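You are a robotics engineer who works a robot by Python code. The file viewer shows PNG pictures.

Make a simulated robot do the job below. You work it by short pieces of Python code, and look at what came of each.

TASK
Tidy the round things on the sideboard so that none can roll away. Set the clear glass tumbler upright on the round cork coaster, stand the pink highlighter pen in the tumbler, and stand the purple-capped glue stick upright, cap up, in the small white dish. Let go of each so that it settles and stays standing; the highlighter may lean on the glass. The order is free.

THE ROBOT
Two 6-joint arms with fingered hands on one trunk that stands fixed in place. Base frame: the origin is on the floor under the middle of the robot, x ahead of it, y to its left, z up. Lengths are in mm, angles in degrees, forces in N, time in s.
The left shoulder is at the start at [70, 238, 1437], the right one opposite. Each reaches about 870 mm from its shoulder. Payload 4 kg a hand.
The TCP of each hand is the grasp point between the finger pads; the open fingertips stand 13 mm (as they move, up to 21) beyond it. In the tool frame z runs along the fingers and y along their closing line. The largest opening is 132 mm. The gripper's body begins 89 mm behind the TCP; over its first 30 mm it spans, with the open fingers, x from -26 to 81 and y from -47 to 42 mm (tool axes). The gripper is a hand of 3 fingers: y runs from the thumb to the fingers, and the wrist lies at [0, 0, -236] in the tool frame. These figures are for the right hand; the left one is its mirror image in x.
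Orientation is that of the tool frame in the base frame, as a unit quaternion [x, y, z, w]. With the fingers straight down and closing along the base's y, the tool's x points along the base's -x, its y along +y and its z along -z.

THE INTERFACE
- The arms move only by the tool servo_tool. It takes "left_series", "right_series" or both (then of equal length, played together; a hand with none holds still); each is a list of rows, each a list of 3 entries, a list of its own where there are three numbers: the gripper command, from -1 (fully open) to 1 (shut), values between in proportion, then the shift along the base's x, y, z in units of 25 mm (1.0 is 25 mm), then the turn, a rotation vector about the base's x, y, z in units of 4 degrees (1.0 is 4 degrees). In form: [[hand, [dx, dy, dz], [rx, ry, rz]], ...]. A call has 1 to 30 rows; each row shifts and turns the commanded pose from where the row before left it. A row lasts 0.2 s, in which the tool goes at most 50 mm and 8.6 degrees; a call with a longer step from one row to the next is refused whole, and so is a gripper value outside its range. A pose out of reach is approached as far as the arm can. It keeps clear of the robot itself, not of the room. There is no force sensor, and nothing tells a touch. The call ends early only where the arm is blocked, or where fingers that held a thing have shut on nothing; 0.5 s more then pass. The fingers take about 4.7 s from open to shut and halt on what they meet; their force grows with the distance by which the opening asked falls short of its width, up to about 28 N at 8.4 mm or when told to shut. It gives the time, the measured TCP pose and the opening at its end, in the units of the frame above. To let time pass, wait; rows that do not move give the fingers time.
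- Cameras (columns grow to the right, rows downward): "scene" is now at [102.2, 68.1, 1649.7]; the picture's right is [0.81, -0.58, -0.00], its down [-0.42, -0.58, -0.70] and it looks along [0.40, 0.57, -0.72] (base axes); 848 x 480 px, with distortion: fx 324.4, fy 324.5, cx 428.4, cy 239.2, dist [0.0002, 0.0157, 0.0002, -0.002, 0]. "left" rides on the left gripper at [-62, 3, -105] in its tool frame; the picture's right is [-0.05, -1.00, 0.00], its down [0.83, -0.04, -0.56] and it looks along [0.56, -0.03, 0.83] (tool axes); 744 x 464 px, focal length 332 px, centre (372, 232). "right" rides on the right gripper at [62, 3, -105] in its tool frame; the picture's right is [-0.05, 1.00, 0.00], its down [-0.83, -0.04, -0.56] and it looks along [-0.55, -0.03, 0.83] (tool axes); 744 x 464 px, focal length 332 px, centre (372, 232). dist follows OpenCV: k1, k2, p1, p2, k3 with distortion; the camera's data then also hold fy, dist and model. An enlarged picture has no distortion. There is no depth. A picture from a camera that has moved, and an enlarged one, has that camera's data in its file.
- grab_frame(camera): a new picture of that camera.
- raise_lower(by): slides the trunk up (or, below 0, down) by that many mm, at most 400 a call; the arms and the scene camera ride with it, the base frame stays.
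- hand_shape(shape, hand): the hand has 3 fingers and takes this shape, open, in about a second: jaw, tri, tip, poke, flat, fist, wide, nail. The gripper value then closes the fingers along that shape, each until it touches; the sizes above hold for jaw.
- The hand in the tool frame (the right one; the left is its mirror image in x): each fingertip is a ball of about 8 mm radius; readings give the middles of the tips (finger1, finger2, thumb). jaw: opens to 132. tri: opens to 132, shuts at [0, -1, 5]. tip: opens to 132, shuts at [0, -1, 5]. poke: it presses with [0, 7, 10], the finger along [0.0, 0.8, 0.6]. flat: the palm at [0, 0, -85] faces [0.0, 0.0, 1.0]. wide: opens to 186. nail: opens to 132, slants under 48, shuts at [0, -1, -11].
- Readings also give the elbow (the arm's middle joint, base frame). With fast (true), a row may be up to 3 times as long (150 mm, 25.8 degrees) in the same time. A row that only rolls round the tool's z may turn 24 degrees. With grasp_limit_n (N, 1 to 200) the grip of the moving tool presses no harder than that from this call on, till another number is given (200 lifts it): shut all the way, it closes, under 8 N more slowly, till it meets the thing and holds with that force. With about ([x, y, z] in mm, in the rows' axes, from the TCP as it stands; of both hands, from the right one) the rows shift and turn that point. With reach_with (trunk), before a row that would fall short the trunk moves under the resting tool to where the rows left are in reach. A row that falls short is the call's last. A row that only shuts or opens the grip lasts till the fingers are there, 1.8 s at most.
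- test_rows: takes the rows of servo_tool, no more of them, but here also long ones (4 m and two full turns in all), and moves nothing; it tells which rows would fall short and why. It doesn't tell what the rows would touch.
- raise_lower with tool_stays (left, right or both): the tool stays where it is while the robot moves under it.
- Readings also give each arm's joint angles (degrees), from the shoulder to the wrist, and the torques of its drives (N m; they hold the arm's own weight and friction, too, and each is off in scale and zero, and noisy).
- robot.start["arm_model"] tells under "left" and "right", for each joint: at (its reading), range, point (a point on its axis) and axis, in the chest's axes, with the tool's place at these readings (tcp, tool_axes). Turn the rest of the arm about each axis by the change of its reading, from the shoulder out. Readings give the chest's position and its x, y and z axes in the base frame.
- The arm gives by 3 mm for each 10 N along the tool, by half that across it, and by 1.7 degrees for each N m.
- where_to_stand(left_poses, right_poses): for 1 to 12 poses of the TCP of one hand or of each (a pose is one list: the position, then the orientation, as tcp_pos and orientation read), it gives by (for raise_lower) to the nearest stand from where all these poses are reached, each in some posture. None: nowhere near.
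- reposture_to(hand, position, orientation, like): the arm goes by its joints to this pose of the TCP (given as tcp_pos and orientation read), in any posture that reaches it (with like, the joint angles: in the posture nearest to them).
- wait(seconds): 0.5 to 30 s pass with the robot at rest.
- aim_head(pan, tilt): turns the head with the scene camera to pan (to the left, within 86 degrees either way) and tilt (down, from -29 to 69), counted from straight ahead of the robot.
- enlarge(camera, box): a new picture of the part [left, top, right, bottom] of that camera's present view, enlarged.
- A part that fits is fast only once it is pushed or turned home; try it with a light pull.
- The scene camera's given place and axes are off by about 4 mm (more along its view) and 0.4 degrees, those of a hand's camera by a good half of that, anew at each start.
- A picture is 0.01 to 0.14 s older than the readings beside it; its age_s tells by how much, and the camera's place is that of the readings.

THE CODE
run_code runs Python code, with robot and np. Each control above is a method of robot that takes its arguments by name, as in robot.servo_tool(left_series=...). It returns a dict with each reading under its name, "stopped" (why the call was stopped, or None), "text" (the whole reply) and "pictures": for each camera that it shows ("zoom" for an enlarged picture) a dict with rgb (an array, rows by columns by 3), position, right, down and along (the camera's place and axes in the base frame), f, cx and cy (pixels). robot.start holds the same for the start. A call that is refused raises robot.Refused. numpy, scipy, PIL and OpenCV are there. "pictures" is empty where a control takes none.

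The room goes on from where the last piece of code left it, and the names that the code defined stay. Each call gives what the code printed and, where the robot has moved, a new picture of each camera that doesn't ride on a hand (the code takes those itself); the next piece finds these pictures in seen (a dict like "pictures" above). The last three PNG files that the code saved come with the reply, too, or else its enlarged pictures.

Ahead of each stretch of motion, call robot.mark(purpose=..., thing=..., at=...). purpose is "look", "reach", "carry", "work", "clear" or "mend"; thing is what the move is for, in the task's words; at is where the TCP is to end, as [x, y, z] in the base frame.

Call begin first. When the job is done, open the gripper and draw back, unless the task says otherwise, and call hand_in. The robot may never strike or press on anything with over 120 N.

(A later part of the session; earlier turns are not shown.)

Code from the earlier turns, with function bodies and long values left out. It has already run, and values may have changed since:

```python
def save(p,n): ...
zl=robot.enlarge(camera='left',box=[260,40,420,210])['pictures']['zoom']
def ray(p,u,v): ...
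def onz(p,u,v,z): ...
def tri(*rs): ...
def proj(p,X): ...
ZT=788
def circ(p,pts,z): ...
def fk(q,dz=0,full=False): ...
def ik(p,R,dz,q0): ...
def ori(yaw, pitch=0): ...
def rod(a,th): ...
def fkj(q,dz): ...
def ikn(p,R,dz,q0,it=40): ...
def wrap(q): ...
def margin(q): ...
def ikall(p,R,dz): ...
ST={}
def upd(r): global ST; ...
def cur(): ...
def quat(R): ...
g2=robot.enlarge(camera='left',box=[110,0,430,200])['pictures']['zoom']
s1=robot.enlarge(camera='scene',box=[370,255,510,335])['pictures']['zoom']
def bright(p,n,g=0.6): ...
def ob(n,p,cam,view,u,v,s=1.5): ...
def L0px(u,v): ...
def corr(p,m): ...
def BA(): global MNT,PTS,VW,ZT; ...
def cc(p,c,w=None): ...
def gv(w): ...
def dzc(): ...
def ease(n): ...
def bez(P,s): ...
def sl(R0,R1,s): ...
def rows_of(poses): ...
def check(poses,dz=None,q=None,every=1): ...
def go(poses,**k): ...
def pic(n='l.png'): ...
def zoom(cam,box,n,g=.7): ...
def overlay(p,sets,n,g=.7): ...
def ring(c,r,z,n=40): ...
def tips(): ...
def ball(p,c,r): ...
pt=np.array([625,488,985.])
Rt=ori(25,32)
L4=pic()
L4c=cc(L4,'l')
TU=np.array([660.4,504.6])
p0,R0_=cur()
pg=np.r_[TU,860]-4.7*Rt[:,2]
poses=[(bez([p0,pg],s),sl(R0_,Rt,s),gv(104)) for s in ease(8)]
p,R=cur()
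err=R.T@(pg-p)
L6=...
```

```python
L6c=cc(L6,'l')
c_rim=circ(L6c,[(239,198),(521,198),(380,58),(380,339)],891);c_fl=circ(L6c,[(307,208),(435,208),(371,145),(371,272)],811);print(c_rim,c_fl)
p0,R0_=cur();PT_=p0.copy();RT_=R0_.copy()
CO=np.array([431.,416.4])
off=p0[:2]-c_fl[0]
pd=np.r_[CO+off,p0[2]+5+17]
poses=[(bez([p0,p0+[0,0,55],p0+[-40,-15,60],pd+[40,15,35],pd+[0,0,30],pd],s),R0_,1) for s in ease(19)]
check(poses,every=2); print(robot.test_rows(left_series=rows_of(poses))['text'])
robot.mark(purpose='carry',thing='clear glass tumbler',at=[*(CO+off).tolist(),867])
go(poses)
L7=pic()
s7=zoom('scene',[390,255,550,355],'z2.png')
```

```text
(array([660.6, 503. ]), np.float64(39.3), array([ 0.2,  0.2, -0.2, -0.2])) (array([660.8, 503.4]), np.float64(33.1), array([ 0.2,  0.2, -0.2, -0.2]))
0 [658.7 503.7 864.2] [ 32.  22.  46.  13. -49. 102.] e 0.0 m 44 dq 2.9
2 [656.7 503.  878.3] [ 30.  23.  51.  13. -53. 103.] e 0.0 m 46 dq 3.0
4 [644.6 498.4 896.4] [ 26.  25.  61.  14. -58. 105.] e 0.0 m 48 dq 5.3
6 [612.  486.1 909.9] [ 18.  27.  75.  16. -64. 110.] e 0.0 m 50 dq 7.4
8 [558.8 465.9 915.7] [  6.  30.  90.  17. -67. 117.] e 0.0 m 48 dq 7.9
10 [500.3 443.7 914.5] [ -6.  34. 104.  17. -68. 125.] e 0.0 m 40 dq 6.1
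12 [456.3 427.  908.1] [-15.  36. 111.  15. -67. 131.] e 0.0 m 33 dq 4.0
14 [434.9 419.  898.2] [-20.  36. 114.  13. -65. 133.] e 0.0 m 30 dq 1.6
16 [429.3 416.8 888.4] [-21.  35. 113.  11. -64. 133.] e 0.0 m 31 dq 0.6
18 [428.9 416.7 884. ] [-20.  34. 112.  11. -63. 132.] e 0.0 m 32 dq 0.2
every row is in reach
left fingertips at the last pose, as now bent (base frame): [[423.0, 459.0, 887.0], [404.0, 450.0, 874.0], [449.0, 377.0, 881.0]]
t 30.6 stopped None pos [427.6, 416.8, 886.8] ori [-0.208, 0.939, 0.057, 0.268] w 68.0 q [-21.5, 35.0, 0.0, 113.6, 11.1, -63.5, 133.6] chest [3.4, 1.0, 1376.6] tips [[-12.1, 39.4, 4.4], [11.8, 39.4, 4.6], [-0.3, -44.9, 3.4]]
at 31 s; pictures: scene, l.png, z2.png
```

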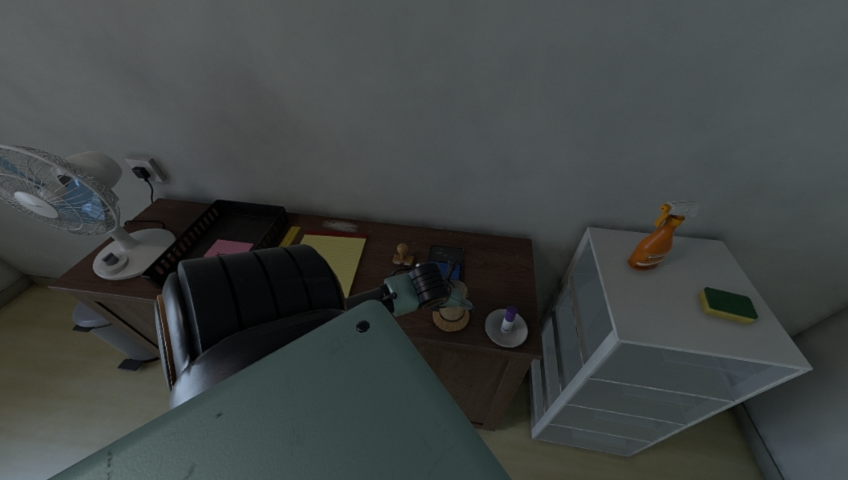

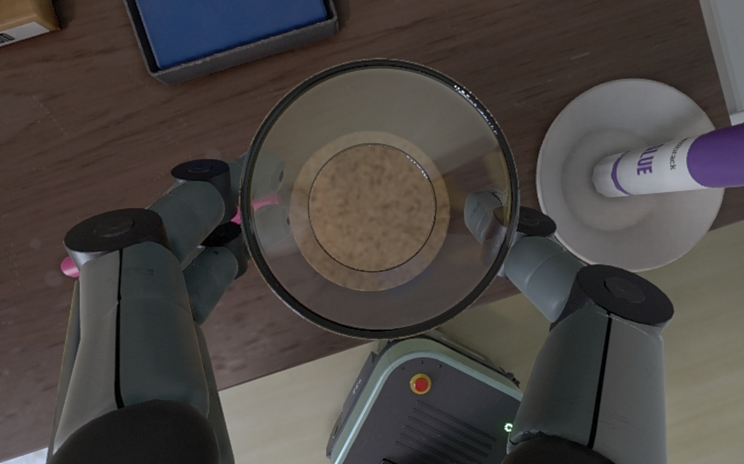

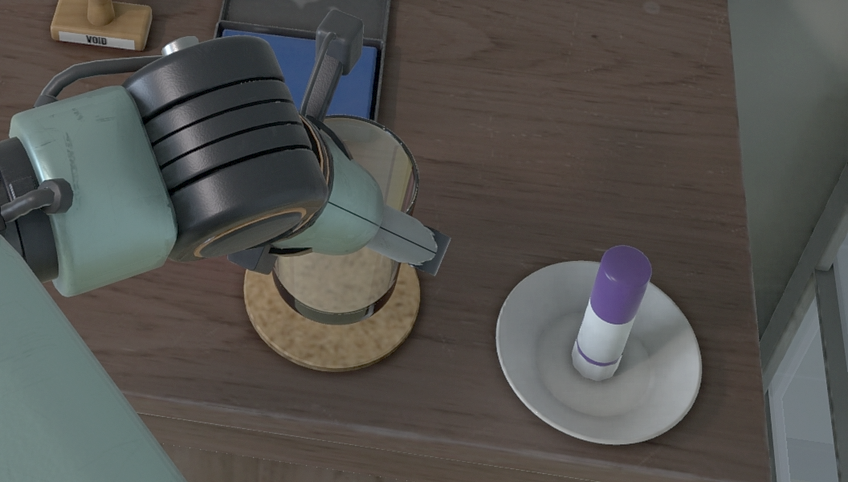

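```python
L7c=cc(L7,'l')
a=circ(L7c,[(289,210),(451,210),(370,130),(370,291)],804);b=circ(L7c,[(308,208),(437,208),(372,143),(372,272)],811+24.8);print(a,b)
p0,R0_=cur()
pd=np.r_[p0[:2]+a[0]-b[0],866.0];print(pd)
go([(bez([p0,pd],s),R0_,1) for s in ease(7)])
print(ST['left_joint torques'])
L8=pic()
s8=zoom('scene',[410,280,490,340],'z2.png')
```

```text
(array([430.5, 417.3]), np.float64(49.0), array([ 0.2,  0.2, -0.2, -0.2])) (array([431.4, 417.4]), np.float64(32.9), array([ 0.,  0., -0., -0.]))
[426.7 416.7 866. ]
t 32.2 stopped None pos [428.0, 415.6, 868.7] ori [-0.207, 0.938, 0.058, 0.271] w 67.8 q [-21.1, 32.2, 0.0, 110.6, 9.3, -61.1, 131.6] chest [2.3, 1.0, 1376.7] tips [[-12.1, 39.4, 4.4], [11.8, 39.4, 4.6], [-0.3, -44.9, 3.4]]
[0.58, 4.48, 0.16, 4.25, 0.34, 0.11, 0.03]
at 32 s; pictures: scene, l.png, z2.png
```

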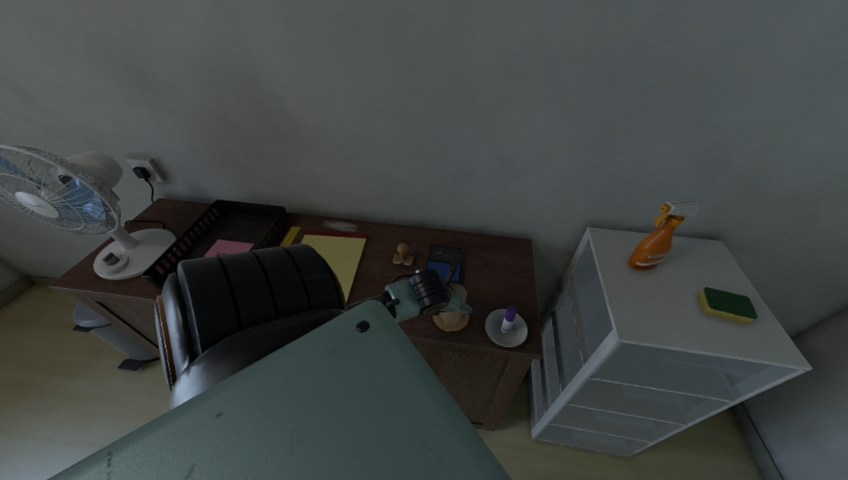

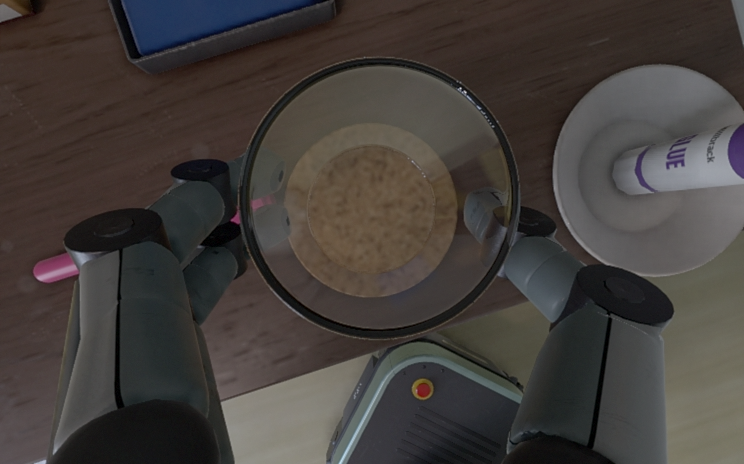

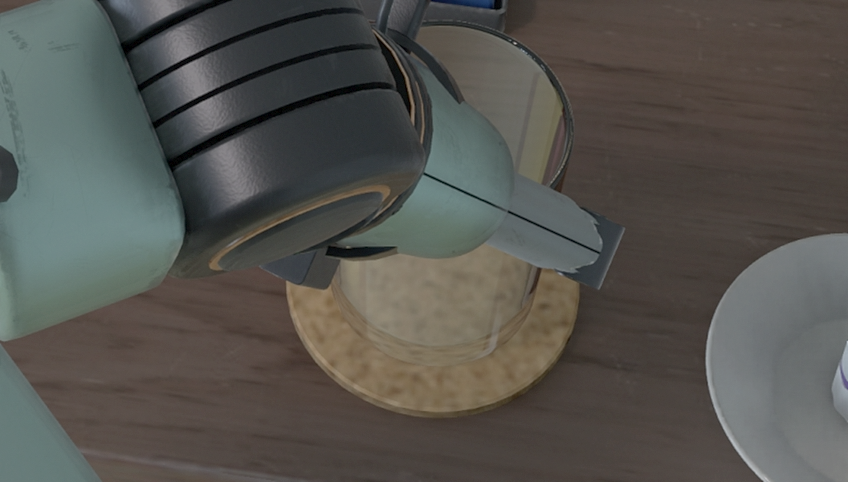

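```python
robot.mark(purpose='clear',thing='clear glass tumbler',at=[420,425,930])
upd(robot.servo_tool(left_series=[[gv(112),[0,0,0],[0,0,0]]]))
L9=pic()
g2c=cc(g2,'l',1);zlc=cc(zl,'l',0)
zp=ZT+6.5
print('tail',onz(g2c,409,432,zp),onz(zlc,275,252,zp),'capedge',onz(g2c,374,91,zp),'cap end',onz(zlc,449,78,zp),onz(cc(s1,'s',1),386,369,zp))
print('widths',np.linalg.norm(onz(g2c,388,415,zp)-onz(g2c,428,415,zp)),np.linalg.norm(onz(g2c,377,330,zp)-onz(g2c,421,328,zp)),np.linalg.norm(onz(g2c,350,100,zp)-onz(g2c,401,98,zp)),np.linalg.norm(onz(g2c,344,80,zp)-onz(g2c,402,78,zp)))
print('mid',onz(g2c,399,329,zp))
```

```text
t 33.8 stopped None pos [426.7, 415.1, 864.7] ori [-0.208, 0.939, 0.055, 0.269] w 111.7 q [-21.0, 31.8, 0.0, 110.1, 9.3, -60.8, 131.3] chest [2.7, 0.9, 1376.0] tips [[-11.8, 63.7, 6.3], [11.8, 62.7, 4.9], [0.2, -65.0, 4.3]]
tail [320.9 558.  805.3] [319.6 558.8 805.3] capedge [389.6 489.4 805.3] cap end [410.3 468.  805.3] [412.5 467.6 805.3]
widths 12.966950044203669 13.477302227324945 13.355952206560428 14.98937937624307
mid [345.2 533.6 805.3]
at 34 s; pictures: scene, l.png
```

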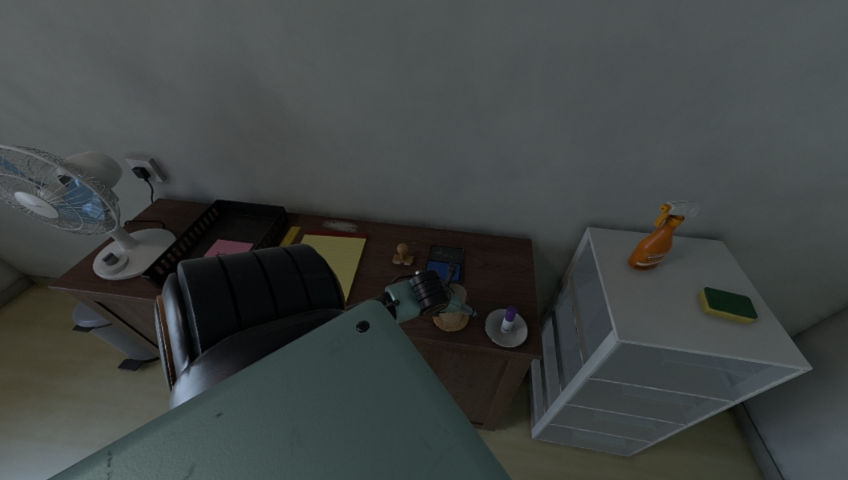

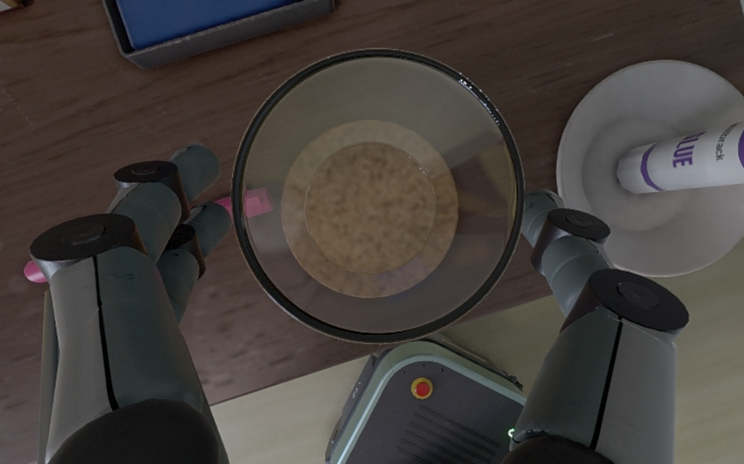

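```python
GC=np.array([431.,416.8]);ZR=897.
def handpts(w):
    h=w/2+8;P=[]
    for x,sg in ((-12,1),(12,1),(0,-1)):
        k=[np.array([x,sg*h,5]),np.array([x,sg*(0.75*h+20),-18]),np.array([x,sg*(0.35*h+38),-50]),np.array([x,sg*32,-90])]
        for a,b,r in zip(k,k[1:],(9,11,14)):
            P+=[(a+(b-a)*t,r) for t in np.linspace(0,1,5)]
    P+=[(np.array([-64,3,-110]),24),(np.array([0,0,-115]),30)]
    return P
def dglass(X):
    r=np.hypot(*(X[:2]-GC));return np.hypot(r-38,max(X[2]-ZR,0))-1.5
def clear(poses,ws):
    return [round(min(dglass(np.array(p)+R@x)-r for x,r in handpts(w))) for (p,R,g),w in zip(poses,ws)]
p0,R0_=cur()
PEN=np.array([337.5,541.5]);Rp=ori(-45)
pp=np.r_[PEN,860]
def mk(n=21):
    return [(bez([p0,p0+[0,0,70],p0+[0,0,95],[390,490,950],[345,535,915],pp],s),sl(R0_,Rp,(s-.03)/.8),gv(112)) for s in ease(n)]
poses=mk()
check(poses); print(clear(poses,[112]*30)); print(robot.test_rows(left_series=rows_of(poses))['text'])
```

```text
0 [426.7 415.1 867. ] [-21.  32. 110.  10. -61. 131.] e 0.0 m 34 dq 0.5
1 [426.7 415.1 873.3] [-21.  33. 111.  10. -62. 132.] e 0.0 m 33 dq 1.1
2 [426.6 415.2 882.7] [-21.  35. 113.  13. -64. 130.] e 0.0 m 31 dq 2.7
3 [426.4 415.7 894. ] [-21.  38. 114.  17. -65. 128.] e 0.0 m 30 dq 4.1
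4 [425.8 416.9 905.9] [-20.  42. 115.  22. -67. 125.] e 0.0 m 29 dq 5.0
5 [424.3 419.6 917.2] [-20.  47. 116.  28. -68. 122.] e 0.0 m 28 dq 5.7
6 [421.7 424.4 927. ] [-20.  52. 116.  34. -68. 118.] e 0.0 m 28 dq 6.3
7 [417.6 431.8 934.4] [-21.  58. 116.  41. -67. 113.] e 0.0 m 28 dq 6.7
8 [411.7 441.8 938.9] [-22.  63. 115.  47. -65. 108.] e 0.0 m 29 dq 6.8
9 [404.1 454.3 940.2] [-23.  68. 113.  54. -63. 100.] e 0.0 m 31 dq 7.0
10 [395.  468.4 938.4] [-25.  72. 110.  60. -61.  92.] e 0.0 m 34 dq 8.3
11 [385.  483.2 933.6] [-25.  74. 107.  64. -61.  83.] e 0.0 m 37 dq 9.4
12 [374.7 497.6 926.2] [-25.  73. 104.  66. -63.  73.] e 0.0 m 40 dq 9.8
13 [364.9 510.5 916.8] [-23.  71. 101.  66. -67.  64.] e 0.0 m 43 dq 9.5
14 [356.3 521.3 906.2] [-21.  67.  98.  65. -71.  55.] e 0.0 m 44 dq 8.7
15 [349.2 529.4 895.1] [-20.  65.  95.  64. -72.  50.] e 0.0 m 43 dq 4.7
16 [344.1 535.  884.3] [-20.  64.  94.  63. -71.  49.] e 0.0 m 44 dq 1.7
17 [340.7 538.5 874.6] [-20.  63.  92.  62. -71.  47.] e 0.0 m 44 dq 1.5
18 [338.7 540.4 866.9] [-20.  61.  91.  61. -71.  46.] e 0.0 m 44 dq 1.4
19 [337.8 541.3 861.8] [-19.  60.  90.  60. -71.  45.] e 0.0 m 44 dq 1.0
20 [337.5 541.5 860. ] [-19.  60.  90.  60. -71.  45.] e 0.0 m 44 dq 0.4
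[15, 15, 15, 15, 14, 15, 17, 20, 22, 24, 26, 34, 48, 66, 83, 90, 82, 76, 71, 68, 66]
every row is in reach
left fingertips at the last pose, as now bent (base frame): [[391.0, 579.0, 854.0], [374.0, 596.0, 855.0], [292.0, 498.0, 855.0]]
at 34 s; pictures: scene
```

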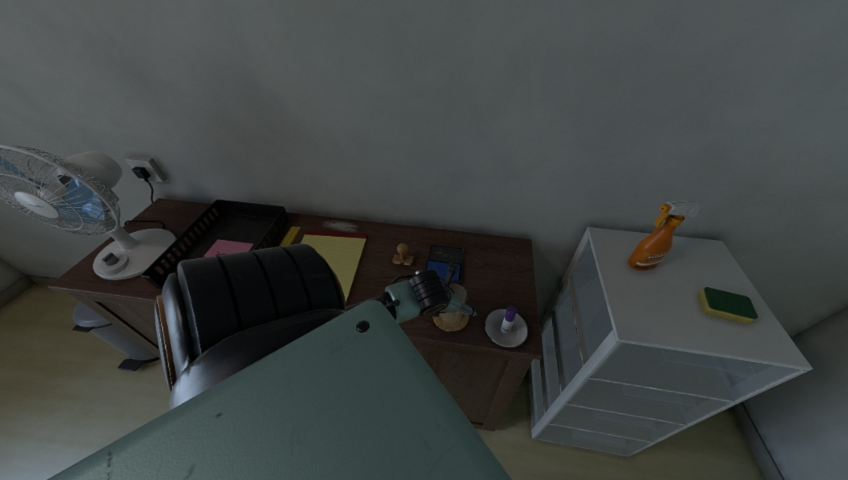

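```python
robot.mark(purpose='reach',thing='pink highlighter pen',at=[337.5,541.5,803])
go(poses)
if not ST['stopped']: upd(robot.hand_shape(shape='nail',hand='left'))
L10=pic()
k1=zoom('left',[230,0,530,187],'z1.png')
```

```text
t 38.3 stopped None pos [338.4, 543.7, 858.8] ori [0.382, 0.924, 0.002, 0.001] w 111.8 q [-20.6, 60.9, 0.0, 90.4, 60.5, -69.2, 45.5] chest [4.3, 1.3, 1376.2] tips [[-11.8, 63.7, 6.3], [11.8, 62.7, 4.9], [0.2, -65.0, 4.3]]
t 39.2 stopped None pos [338.4, 543.6, 859.0] ori [0.382, 0.924, 0.002, 0.002] w 131.1 q [-20.6, 60.9, 0.0, 90.5, 60.5, -69.2, 45.6] chest [4.2, 1.3, 1376.2] tips [[-11.3, 74.4, 5.0], [12.4, 73.3, 4.8], [0.2, -75.4, 4.3]]
at 39 s; pictures: scene, l.png, z1.png
```

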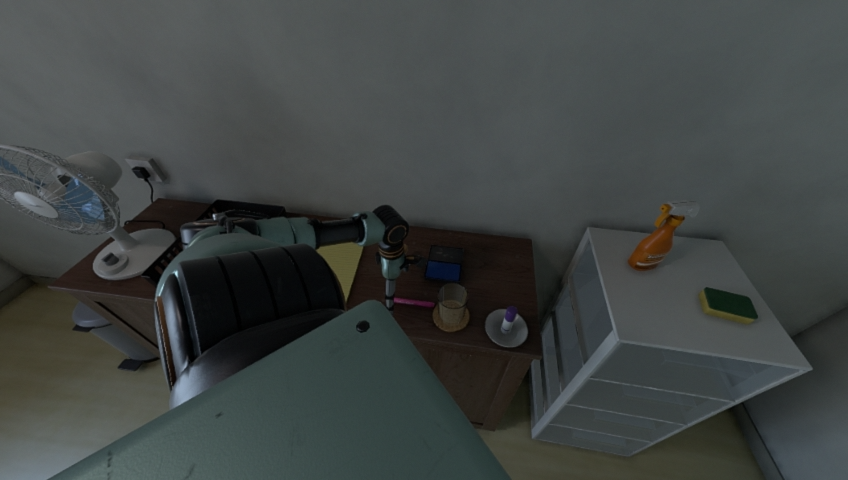

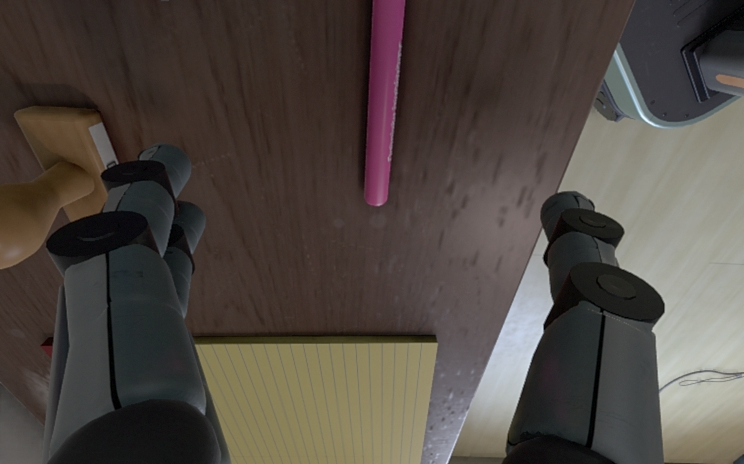

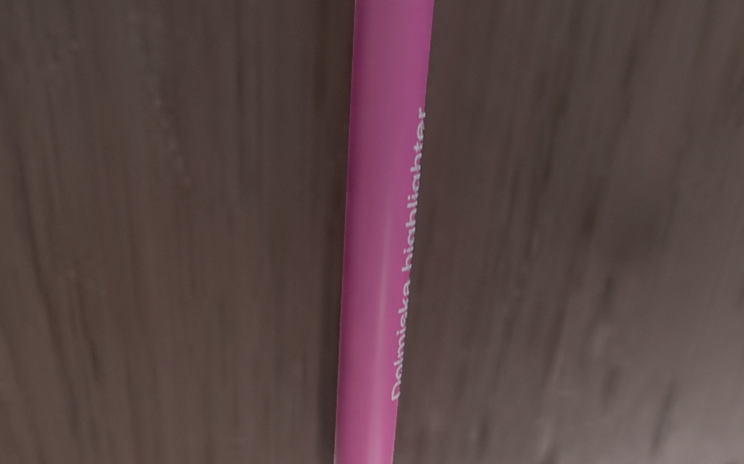

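```python
k2=zoom('left',[300,160,460,260],'z1.png',.6)
ob('padc',L10,'l',10,437.5,342,1)
ob('T_A',L10,'l',10,377,220,1.2);ob('T_B',L10,'l',10,337,222,1.2)
BA()
k1c=cc(k1,'l',10);zp=ZT+6.7
a=onz(k1c,394.5,2,zp);b=onz(k1c,364,460,zp);t=onz(cc(L10,'l',10),376,200,zp)
d=(a-b)/np.linalg.norm(a-b);yaw=np.degrees(np.arctan2(d[1],d[0]));print(a,b,t,yaw)
tail=b+d*((t-b)@d)
PEN=(tail+26*d)[:2];Rp=ori(yaw);print(PEN)
p0,R0_=cur()
pp=np.r_[PEN,ZT+20]+0.7*Rp[:,1]
poses=[(bez([p0,pp],s),sl(R0_,Rp,s),gv(25)) for s in ease(18)]
go(poses)
L11=pic()
```

```text
cost 4.7 ZT 798.9 +- 2.6
{'l': array([ 0.19,  0.5 ,  0.16, -0.07,  0.01, -0.04]), 's': array([ 0.8 , -0.33,  2.8 ,  0.06,  0.25, -0.01])}
{'T_A': array([306.4, 568.2, 798.9]), 'T_B': array([320.8, 586.8, 798.9]), 'T_C': array([416.9, 516.7, 798.9]), 'blue': array([447.1, 559.1, 811.7]), 'blue2': array([488. , 598.6, 818. ]), 'clip': array([391. , 487.8, 812.1]), 'coast': array([431.6, 416.1, 798. ]), 'gtop': array([275. , 513. , 890.6]), 'knob': array([431.1, 658. , 857.8]), 'padc': array([200. , 603.5, 804.2]), 'padc2': array([394.2, 827.8, 802.5])}
[381.4 496.1 805.6] [325.4 552.  805.6] [319.3 557.9 805.6] -44.950544283728384
[337.7 539.6]
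t 44.8 stopped None pos [338.4, 539.0, 819.6] ori [0.382, 0.924, 0.002, 0.002] w 24.9 q [-15.7, 51.7, 0.0, 84.2, 53.0, -70.3, 40.3] chest [4.3, 1.2, 1376.2] tips [[-11.9, 19.5, -11.0], [11.6, 21.7, -11.1], [-0.4, -21.2, -11.9]]
at 45 s; pictures: scene, z1.png, l.png
```

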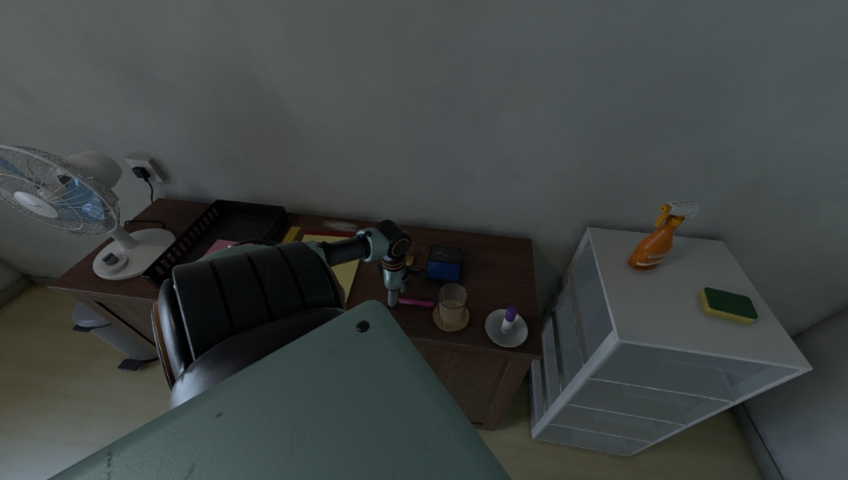

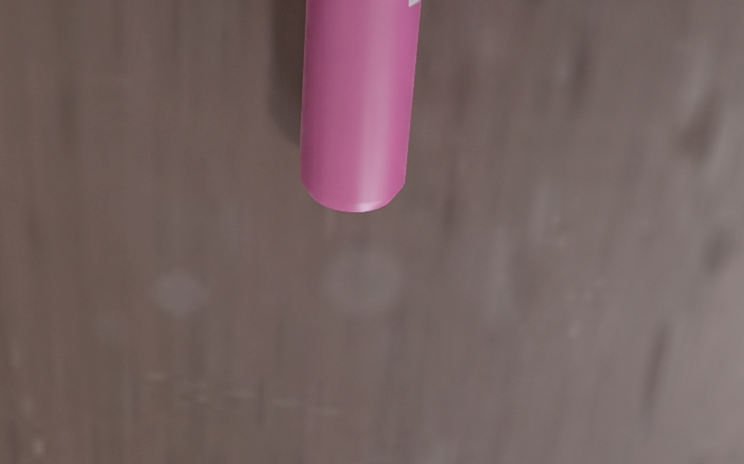

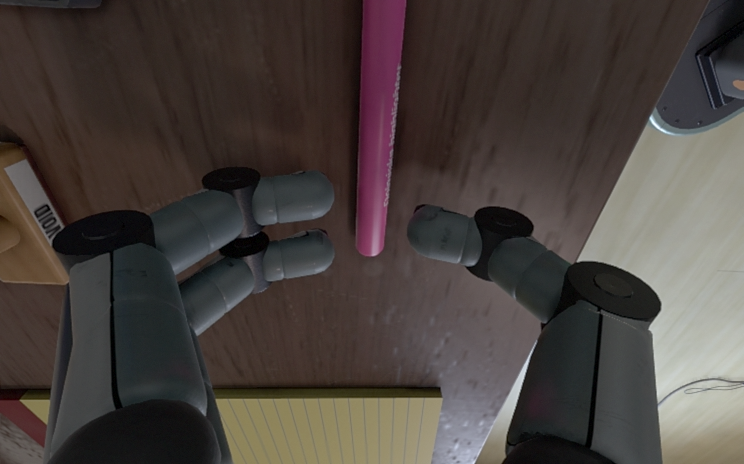

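```python
L11c=cc(L11,'l')
a=onz(L11c,385,2,zp);b=onz(L11c,371,240,zp);print(a,b,[ (x[:2]-PEN)@Rp[:2,1] for x in (a,b)])
print(ST['left_joint torques'])
p0,R0_=cur()
pp=np.r_[PEN,795.3]+0.4*Rp[:,1]
go([(bez([p0,pp],s),sl(R0_,Rp,s),gv(25)) for s in ease(7)])
print(pp,ST['left_joint torques'])
L12=pic()
k3=zoom('left',[220,130,540,330],'z1.png')
```

```text
[382.2 493.5 805.6] [321.9 553.1 805.6] [np.float64(-1.304267067246698), np.float64(-1.6405597422246665)]
[4.63, 11.75, 0.25, 3.15, -0.11, 0.1, 0.0]
t 46.7 stopped None pos [338.1, 540.8, 797.2] ori [0.383, 0.924, -0.002, 0.001] w 25.6 q [-12.8, 47.7, 0.0, 79.0, 50.4, -69.9, 36.3] chest [3.9, 0.8, 1376.3] tips [[-11.9, 19.5, -11.0], [11.7, 20.0, -11.8], [-0.7, -22.4, -11.6]]
[338.  539.9 795.3] [4.25, 9.91, 0.11, 3.2, 0.0, 0.01, -0.01]
at 47 s; pictures: scene, l.png, z1.png
```

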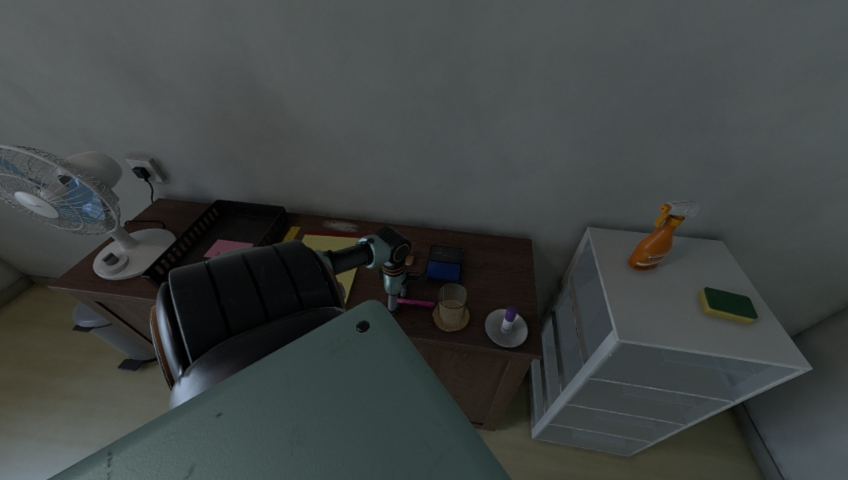

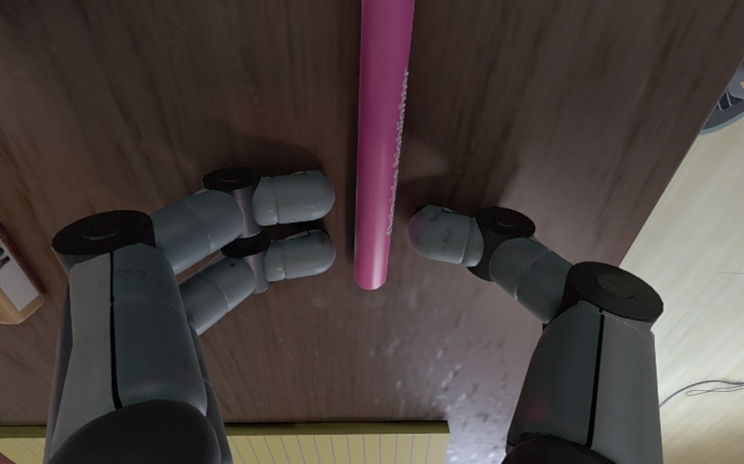

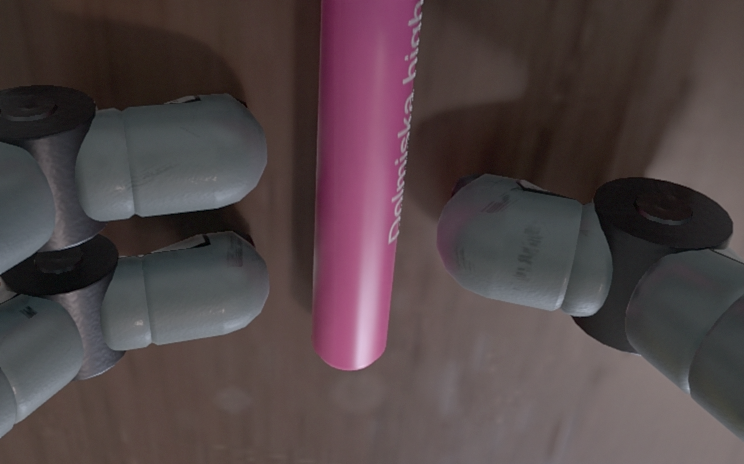

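```python
upd(robot.servo_tool(left_series=[[1,[0,0,0],[0,0,0]]],grasp_limit_n=5))
k4=zoom('left',[220,130,540,330],'z1.png')
```

```text
t 48.0 stopped None pos [338.0, 541.5, 795.8] ori [0.383, 0.924, -0.002, 0.001] w 9.8 q [-12.6, 47.6, 0.0, 78.9, 50.3, -69.9, 36.2] chest [3.2, 0.6, 1377.2] tips [[-12.1, 10.9, -12.4], [12.0, 10.3, -11.5], [-0.3, -15.4, -12.9]]
at 48 s; pictures: scene, z1.png
```

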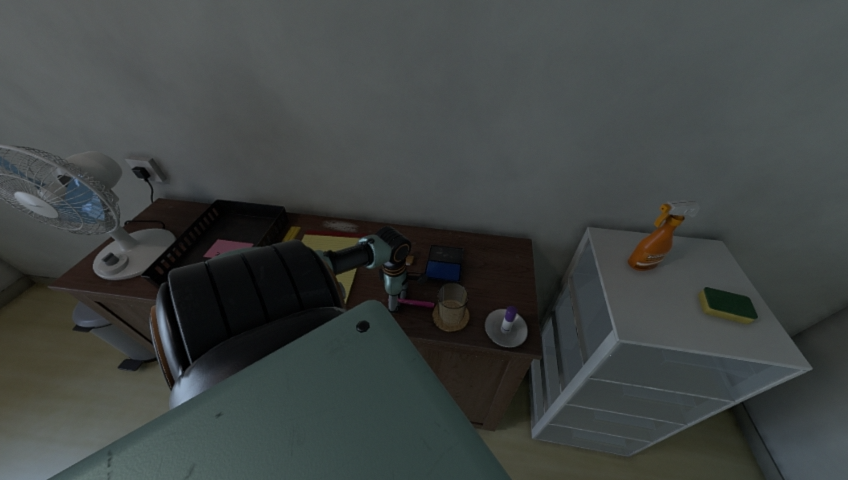

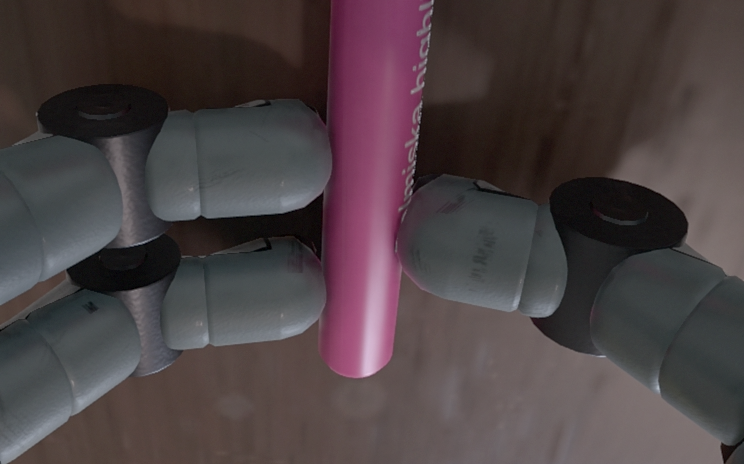

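```python
robot.mark(purpose='carry',thing='pink highlighter pen',at=[445,433,918])
upd(robot.servo_tool(left_series=[[1,[0,0,z/25],[0,0,0]] for z in (4,8,8,8,8)]))
L13=pic()
k5=zoom('left',[220,130,540,330],'z1.png')
s13=zoom('scene',[370,255,490,335],'z2.png')
```

```text
t 49.4 stopped None pos [336.7, 540.9, 832.6] ori [0.383, 0.924, -0.002, 0.0] w 8.6 q [-16.9, 54.4, 0.0, 85.8, 55.7, -70.6, 41.4] chest [3.1, 1.1, 1377.2] tips [[-12.0, 10.9, -11.2], [12.6, 11.0, -11.0], [-0.2, -15.3, -11.9]]
at 49 s; pictures: scene, l.png, z1.png, z2.png
```

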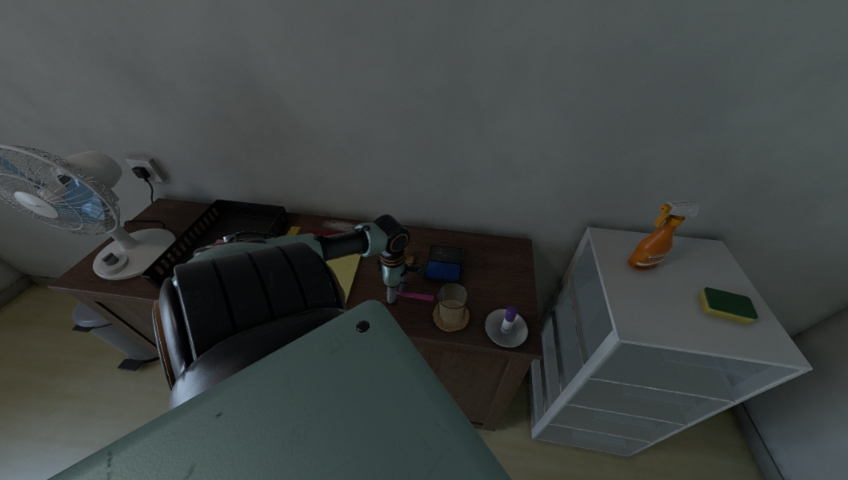

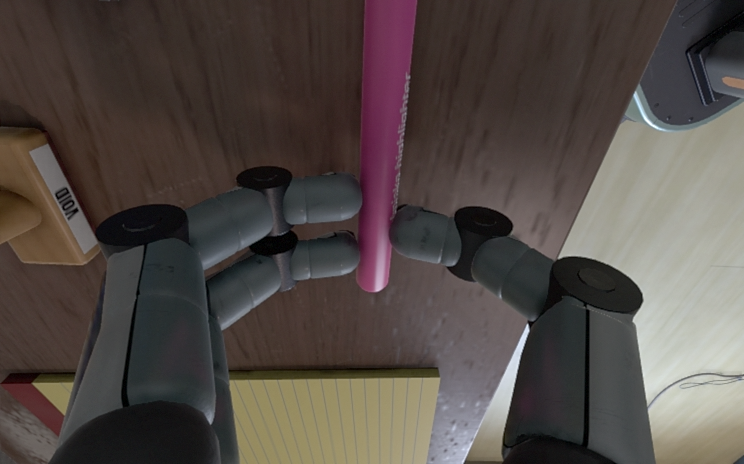

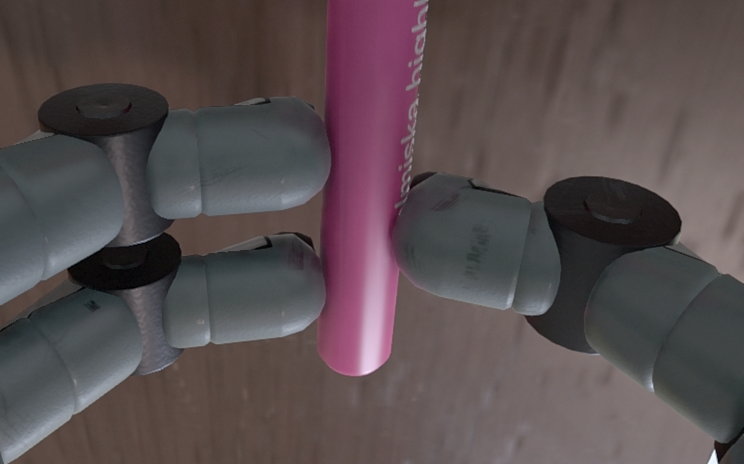

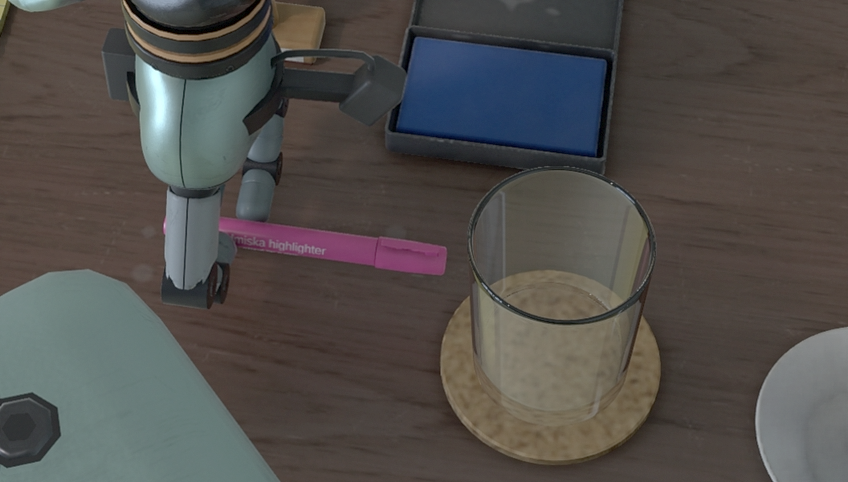

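```python
p0,R0_=cur();L13c=cc(L13,'l')
def intool(pc,u,v,ax,val,pose=None):
    p,R=cur() if pose is None else pose
    o,d=ray(pc,u,v);o=R.T@(o-p);d=R.T@d;return o+d*(val-o[ax])/d[ax]
print('f joints',intool(L13c,264,177,0,-20),intool(L13c,238,177,0,-20),intool(L13c,141,224,0,-22),intool(L13c,97,228,0,-22))
print('th joints',intool(L13c,484,221,0,-9),intool(L13c,596,281,0,-11),intool(L13c,643,295,0,-11))
print('pen',intool(L13c,391,2,2,-10),intool(L13c,373,282,2,-10),'cap end',intool(cc(s13,'s'),446,261,1,-2),intool(cc(s13,'s'),225,232,1,-2))
def handpts(w):
    h=w/2+8;P=[]
    for x,sg in ((-12,1),(12,1),(0,-1)):
        k=[np.array([x,sg*h,-11]),np.array([x,sg*(h+24),-16]),np.array([x,sg*(0.6*h+52),-45]),np.array([x,sg*32,-90])]
        for a,b,r in zip(k,k[1:],(9,12,15)):
            P+=[(a+(b-a)*t,r) for t in np.linspace(0,1,5)]
    P+=[(np.array([-64,3,-110]),26),(np.array([0,0,-115]),30)]
    return P
CAPE=np.array([-104,-2,-10.]);TAIL=np.array([27,-2,-10.])
def penclear(poses):
    return [(round(min(dglass(p+R@(CAPE+(TAIL-CAPE)*t))-7.5 for t in np.linspace(0,1,14))),round((p+R@CAPE)[2])) for p,R,g in poses]
AZ=50;dv=np.array([np.cos(np.radians(AZ)),np.sin(np.radians(AZ)),0])
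for lean in (10,15,20,25):
    Rf=ori(AZ-180,-(90-lean));pf=np.r_[GC,817+2+7.5*np.sin(np.radians(lean))]-19*dv-Rf@CAPE
    print(lean,pf,clear([(pf,Rf,1)]*2,[10,45]),penclear([(pf,Rf,1)]))
Rf=ori(AZ-180,-70)
pa=np.r_[GC,918]-14*dv-Rf@CAPE;print(pa)
poses=[(bez([p0,p0+[0,0,60],[345,500,970],pa+[-35,25,15],pa],s),sl(R0_,Rf,(s-.06)/.9),1) for s in ease(26)]
check(poses);print(clear(poses,[10]*30));print(penclear(poses));print(robot.test_rows(left_series=rows_of(poses))['text'])
```

```text
f joints [-20.   32.1 -16.7] [-20.   39.  -17.5] [-22.   48.6 -45.7] [-22.   55.9 -47.8]
th joints [ -9.  -32.8 -16.6] [-11.  -50.7 -44.6] [-11.  -59.  -48.7]
pen [-62.1  -0.3 -10. ] [ 23.6  -0.9 -10. ] cap end [-103.9   -2.   -10.3] [-1.5 -2.  -9.2]
10 [438.3 422.3 921. ] [2, 4] [(10, 820)]
15 [443.8 429.  918.8] [1, 3] [(10, 821)]
20 [449.2 435.4 915.9] [0, 1] [(10, 822)]
25 [454.4 441.6 912.2] [-2, -2] [(10, 822)]
[ 452.4  439.2 1012.3]
0 [336.7 540.9 833.6] [-16.  54.  85.  55. -71.  41.] e 0.0 m 44 dq 1.0
1 [336.7 540.8 836.7] [-16.  54.  86.  56. -71.  41.] e 0.0 m 44 dq 0.6
2 [336.8 540.6 841.6] [-17.  55.  87.  56. -71.  42.] e 0.0 m 44 dq 1.0
3 [337.  540.  848.3] [-18.  57.  88.  57. -71.  43.] e 0.0 m 44 dq 1.4
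4 [337.4 538.8 856.7] [-19.  58.  92.  54. -72.  44.] e 0.0 m 43 dq 3.4
5 [338.1 536.9 866.6] [-20.  58.  95.  50. -74.  45.] e 0.0 m 41 dq 3.8
6 [339.4 534.1 877.9] [-21.  59.  99.  46. -76.  46.] e 0.0 m 39 dq 4.3
7 [341.4 530.4 890.3] [-21.  59. 104.  41. -78.  46.] e 0.0 m 37 dq 5.0
8 [344.3 525.8 903.7] [-21.  58. 108.  36. -82.  45.] e 0.0 m 33 dq 5.7
9 [348.3 520.3 917.6] [-21.  56. 111.  29. -86.  43.] e 0.0 m 29 dq 6.6
10 [353.4 514.1 931.7] [-20.  52. 115.  21. -90.  38.] e 0.0 m 25 dq 7.5
11 [359.8 507.3 945.7] [-19.  48. 118.  13. -94.  32.] e 0.0 m 21 dq 8.5
12 [367.2 500.  959. ] [-18.  43. 120.   4. -96.  24.] e 0.0 m 19 dq 9.2
13 [375.7 492.6 971.5] [-17.  37. 122.  -6. -97.  16.] e 0.0 m 18 dq 9.5
14 [384.9 485.2 982.6] [-17.  32. 123. -15. -95.   7.] e 0.0 m 20 dq 9.1
15 [394.5 478.  992.2] [-17.  26. 124. -23. -92.  -1.] e 0.0 m 20 dq 8.1
16 [ 404.2  471.1 1000.1] [-17.  22. 124. -30. -88.  -7.] e 0.0 m 20 dq 6.9
17 [ 413.6  464.7 1006.1] [-17.  18. 124. -35. -83. -13.] e 0.0 m 20 dq 5.7
18 [ 422.5  459.  1010.4] [-18.  15. 124. -40. -78. -17.] e 0.0 m 20 dq 5.1
19 [ 430.4  453.9 1013. ] [-19.  13. 123. -44. -73. -19.] e 0.0 m 21 dq 4.9
20 [ 437.1  449.5 1014.2] [-19.  12. 122. -47. -69. -21.] e 0.0 m 22 dq 4.4
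21 [ 442.7  445.9 1014.4] [-20.  11. 121. -49. -65. -23.] e 0.0 m 23 dq 3.8
22 [ 447.   443.  1013.9] [-20.  11. 120. -51. -62. -23.] e 0.0 m 24 dq 2.8
23 [ 450.   440.9 1013.2] [-19.  10. 120. -51. -62. -24.] e 0.0 m 24 dq 0.8
24 [ 451.8  439.7 1012.6] [-19.   9. 119. -52. -61. -24.] e 0.0 m 25 dq 0.5
25 [ 452.4  439.2 1012.3] [-19.   9. 119. -52. -61. -24.] e 0.0 m 25 dq 0.2
[45, 47, 50, 54, 55, 57, 60, 65, 71, 68, 66, 67, 71, 76, 81, 87, 92, 97, 99, 95, 91, 87, 83, 82, 81, 81]
[(7, 844), (7, 847), (7, 852), (6, 858), (3, 862), (0, 868), (-2, 873), (-3, 880), (-3, 886), (-2, 892), (0, 899), (3, 905), (8, 910), (12, 915), (15, 919), (17, 922), (18, 924), (19, 925), (20, 925), (20, 924), (21, 923), (22, 921), (23, 920), (23, 919), (23, 918), (23, 918)]
every row is in reach
left fingertips at the last pose, as now bent (base frame): [[452.0, 421.0, 1003.0], [458.0, 427.0, 1025.0], [434.0, 440.0, 1015.0]]
at 49 s; pictures: scene
```

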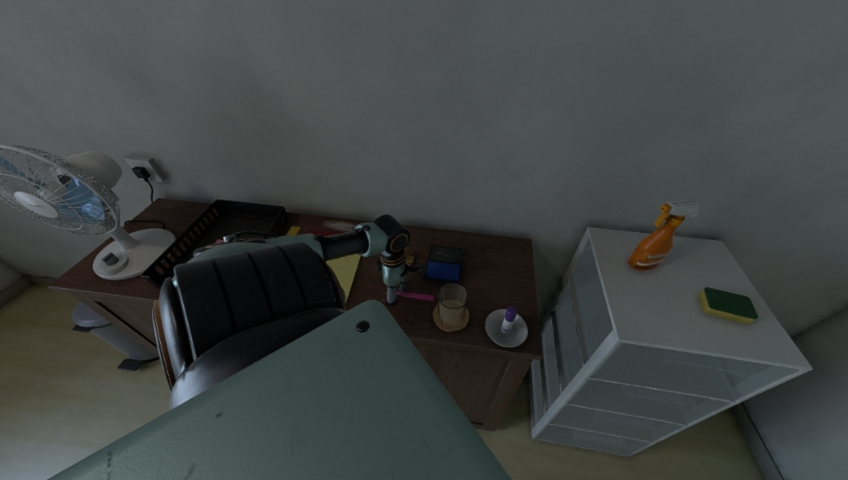

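```python
CAPE=np.array([-104,0,-10.]);TAIL=np.array([27,-1,-10.])
LEAN=22;Rf=ori(AZ-180,-(90-LEAN))
p0,R0_=cur();c0=p0+R0_@CAPE;print(c0)
ca=np.r_[GC,915]-12*dv
def mk(n=27):
    out=[]
    for s in ease(n):
        R=sl(R0_,Rf,s/.95)
        c=bez([c0,c0+[-50,0,15],[360,440,930],ca+[-12,6,28],ca],s)
        out.append((c-R@CAPE,R,1))
    return out
poses=mk()
check(poses,every=2);print(clear(poses,[10]*30));print(penclear(poses));print(robot.test_rows(left_series=rows_of(poses))['text'])
```

```text
[410.2 467.4 842.8]
0 [336.3 541.4 833.3] [-16.  54.  85.  55. -71.  41.] e 0.0 m 44 dq 1.0
2 [333.7 544.5 838.7] [-18.  55.  88.  53. -71.  41.] e 0.0 m 44 dq 1.5
4 [330.7 548.7 850.4] [-20.  57.  92.  49. -71.  42.] e 0.0 m 44 dq 2.5
6 [330.2 551.7 869.2] [-23.  60.  99.  43. -73.  44.] e 0.0 m 42 dq 3.2
8 [334.7 551.  894.5] [-25.  61. 105.  36. -76.  44.] e 0.0 m 39 dq 4.0
10 [345.6 545.1 923.8] [-25.  60. 112.  26. -82.  41.] e 0.0 m 32 dq 5.3
12 [362.5 533.7 953.3] [-22.  54. 118.  13. -89.  31.] e 0.0 m 26 dq 7.0
14 [383.5 517.5 979.1] [-19.  44. 121.  -3. -93.  15.] e 0.0 m 22 dq 8.2
16 [405.4 498.6 998.1] [-17.  33. 123. -19. -90.  -0.] e 0.0 m 21 dq 7.6
18 [ 425.1  479.2 1009.3] [-17.  23. 123. -31. -82. -13.] e 0.0 m 21 dq 5.8
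20 [ 440.3  461.7 1013.4] [-18.  17. 122. -40. -73. -20.] e 0.0 m 22 dq 4.5
22 [ 450.2  448.  1013. ] [-19.  13. 120. -46. -65. -24.] e 0.0 m 24 dq 3.6
24 [ 453.5  445.  1009.4] [-19.  12. 119. -48. -63. -25.] e 0.0 m 25 dq 0.5
26 [ 454.3  444.6 1007.7] [-18.  11. 119. -48. -63. -25.] e 0.0 m 25 dq 0.1
[45, 46, 47, 48, 51, 54, 58, 62, 67, 73, 79, 84, 84, 86, 88, 92, 94, 97, 97, 94, 91, 88, 84, 82, 80, 79, 79]
[(8, 843), (9, 844), (10, 845), (12, 847), (14, 851), (16, 855), (18, 860), (20, 867), (20, 874), (20, 882), (18, 890), (15, 898), (13, 905), (13, 912), (14, 918), (16, 922), (19, 925), (22, 927), (24, 927), (25, 927), (26, 925), (26, 923), (25, 921), (24, 919), (23, 917), (23, 915), (23, 915)]
every row is in reach
left fingertips at the last pose, as now bent (base frame): [[454.0, 426.0, 999.0], [460.0, 433.0, 1021.0], [436.0, 446.0, 1010.0]]
at 49 s; pictures: scene
```

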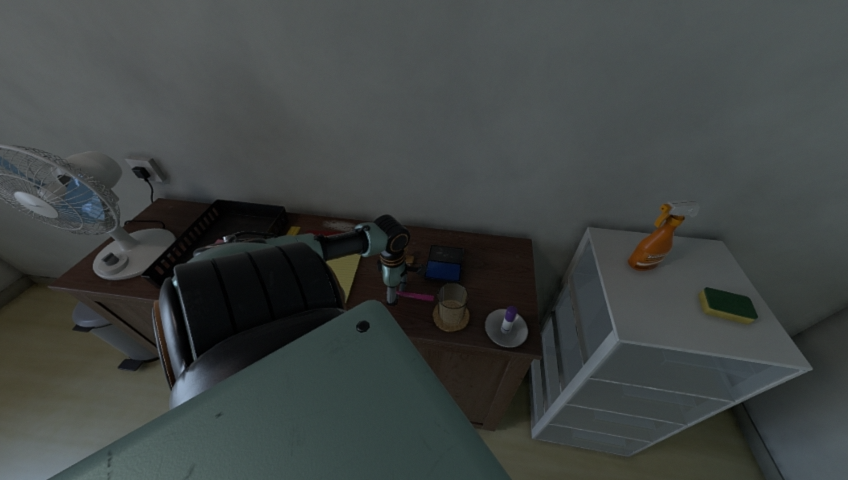

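```python
def mk(n=27):
    out=[]
    for s in ease(n):
        R=sl(R0_,Rf,s)
        c=bez([c0,c0+[-52,0,18],[354,438,940],ca+[-12,6,26],ca],s)
        out.append((c-R@CAPE,R,1))
    return out
poses=mk()
check(poses,every=4);print(penclear(poses));tx=robot.test_rows(left_series=rows_of(poses))['text'];print(tx)
if tx.startswith('every row'): go(poses)
L14=pic()
s14=zoom('scene',[370,240,550,360],'z2.png')
```

```text
0 [336.3 541.3 833.3] [-16.  54.  85.  55. -71.  41.] e 0.0 m 44 dq 0.9
4 [329.4 548.3 851.1] [-21.  57.  93.  50. -71.  43.] e 0.0 m 44 dq 2.6
8 [330.9 550.1 896.2] [-27.  64. 106.  38. -75.  46.] e 0.0 m 38 dq 3.5
12 [356.7 533.8 954.5] [-24.  57. 118.  17. -89.  35.] e 0.0 m 26 dq 6.7
16 [399.9 501.7 996.7] [-17.  36. 123. -14. -92.   4.] e 0.0 m 21 dq 7.9
20 [ 436.5  468.2 1010.4] [-16.  19. 122. -37. -77. -18.] e 0.0 m 22 dq 4.2
24 [ 452.6  447.4 1008.5] [-18.  12. 119. -47. -65. -24.] e 0.0 m 25 dq 2.1
26 [ 454.3  444.6 1007.7] [-18.  11. 119. -48. -63. -25.] e 0.0 m 25 dq 0.5
[(8, 843), (9, 844), (10, 846), (12, 848), (15, 852), (17, 857), (19, 863), (21, 870), (22, 877), (21, 886), (20, 894), (18, 902), (17, 909), (17, 916), (18, 921), (20, 925), (21, 927), (23, 928), (24, 928), (25, 927), (26, 925), (25, 923), (25, 921), (24, 918), (23, 917), (23, 915), (23, 915)]
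every row is in reach
left fingertips at the last pose, as now bent (base frame): [[454.0, 426.0, 999.0], [460.0, 433.0, 1021.0], [436.0, 446.0, 1011.0]]
t 55.2 stopped None pos [455.3, 444.3, 1006.2] ori [0.752, 0.349, 0.505, -0.238] w 8.5 q [-18.7, 11.4, 0.0, 119.3, -48.2, -63.4, -24.7] chest [3.0, 0.1, 1377.2] tips [[-12.0, 10.9, -11.2], [12.6, 11.0, -11.0], [-0.2, -15.3, -11.9]]
at 55 s; pictures: scene, l.png, z2.png
```

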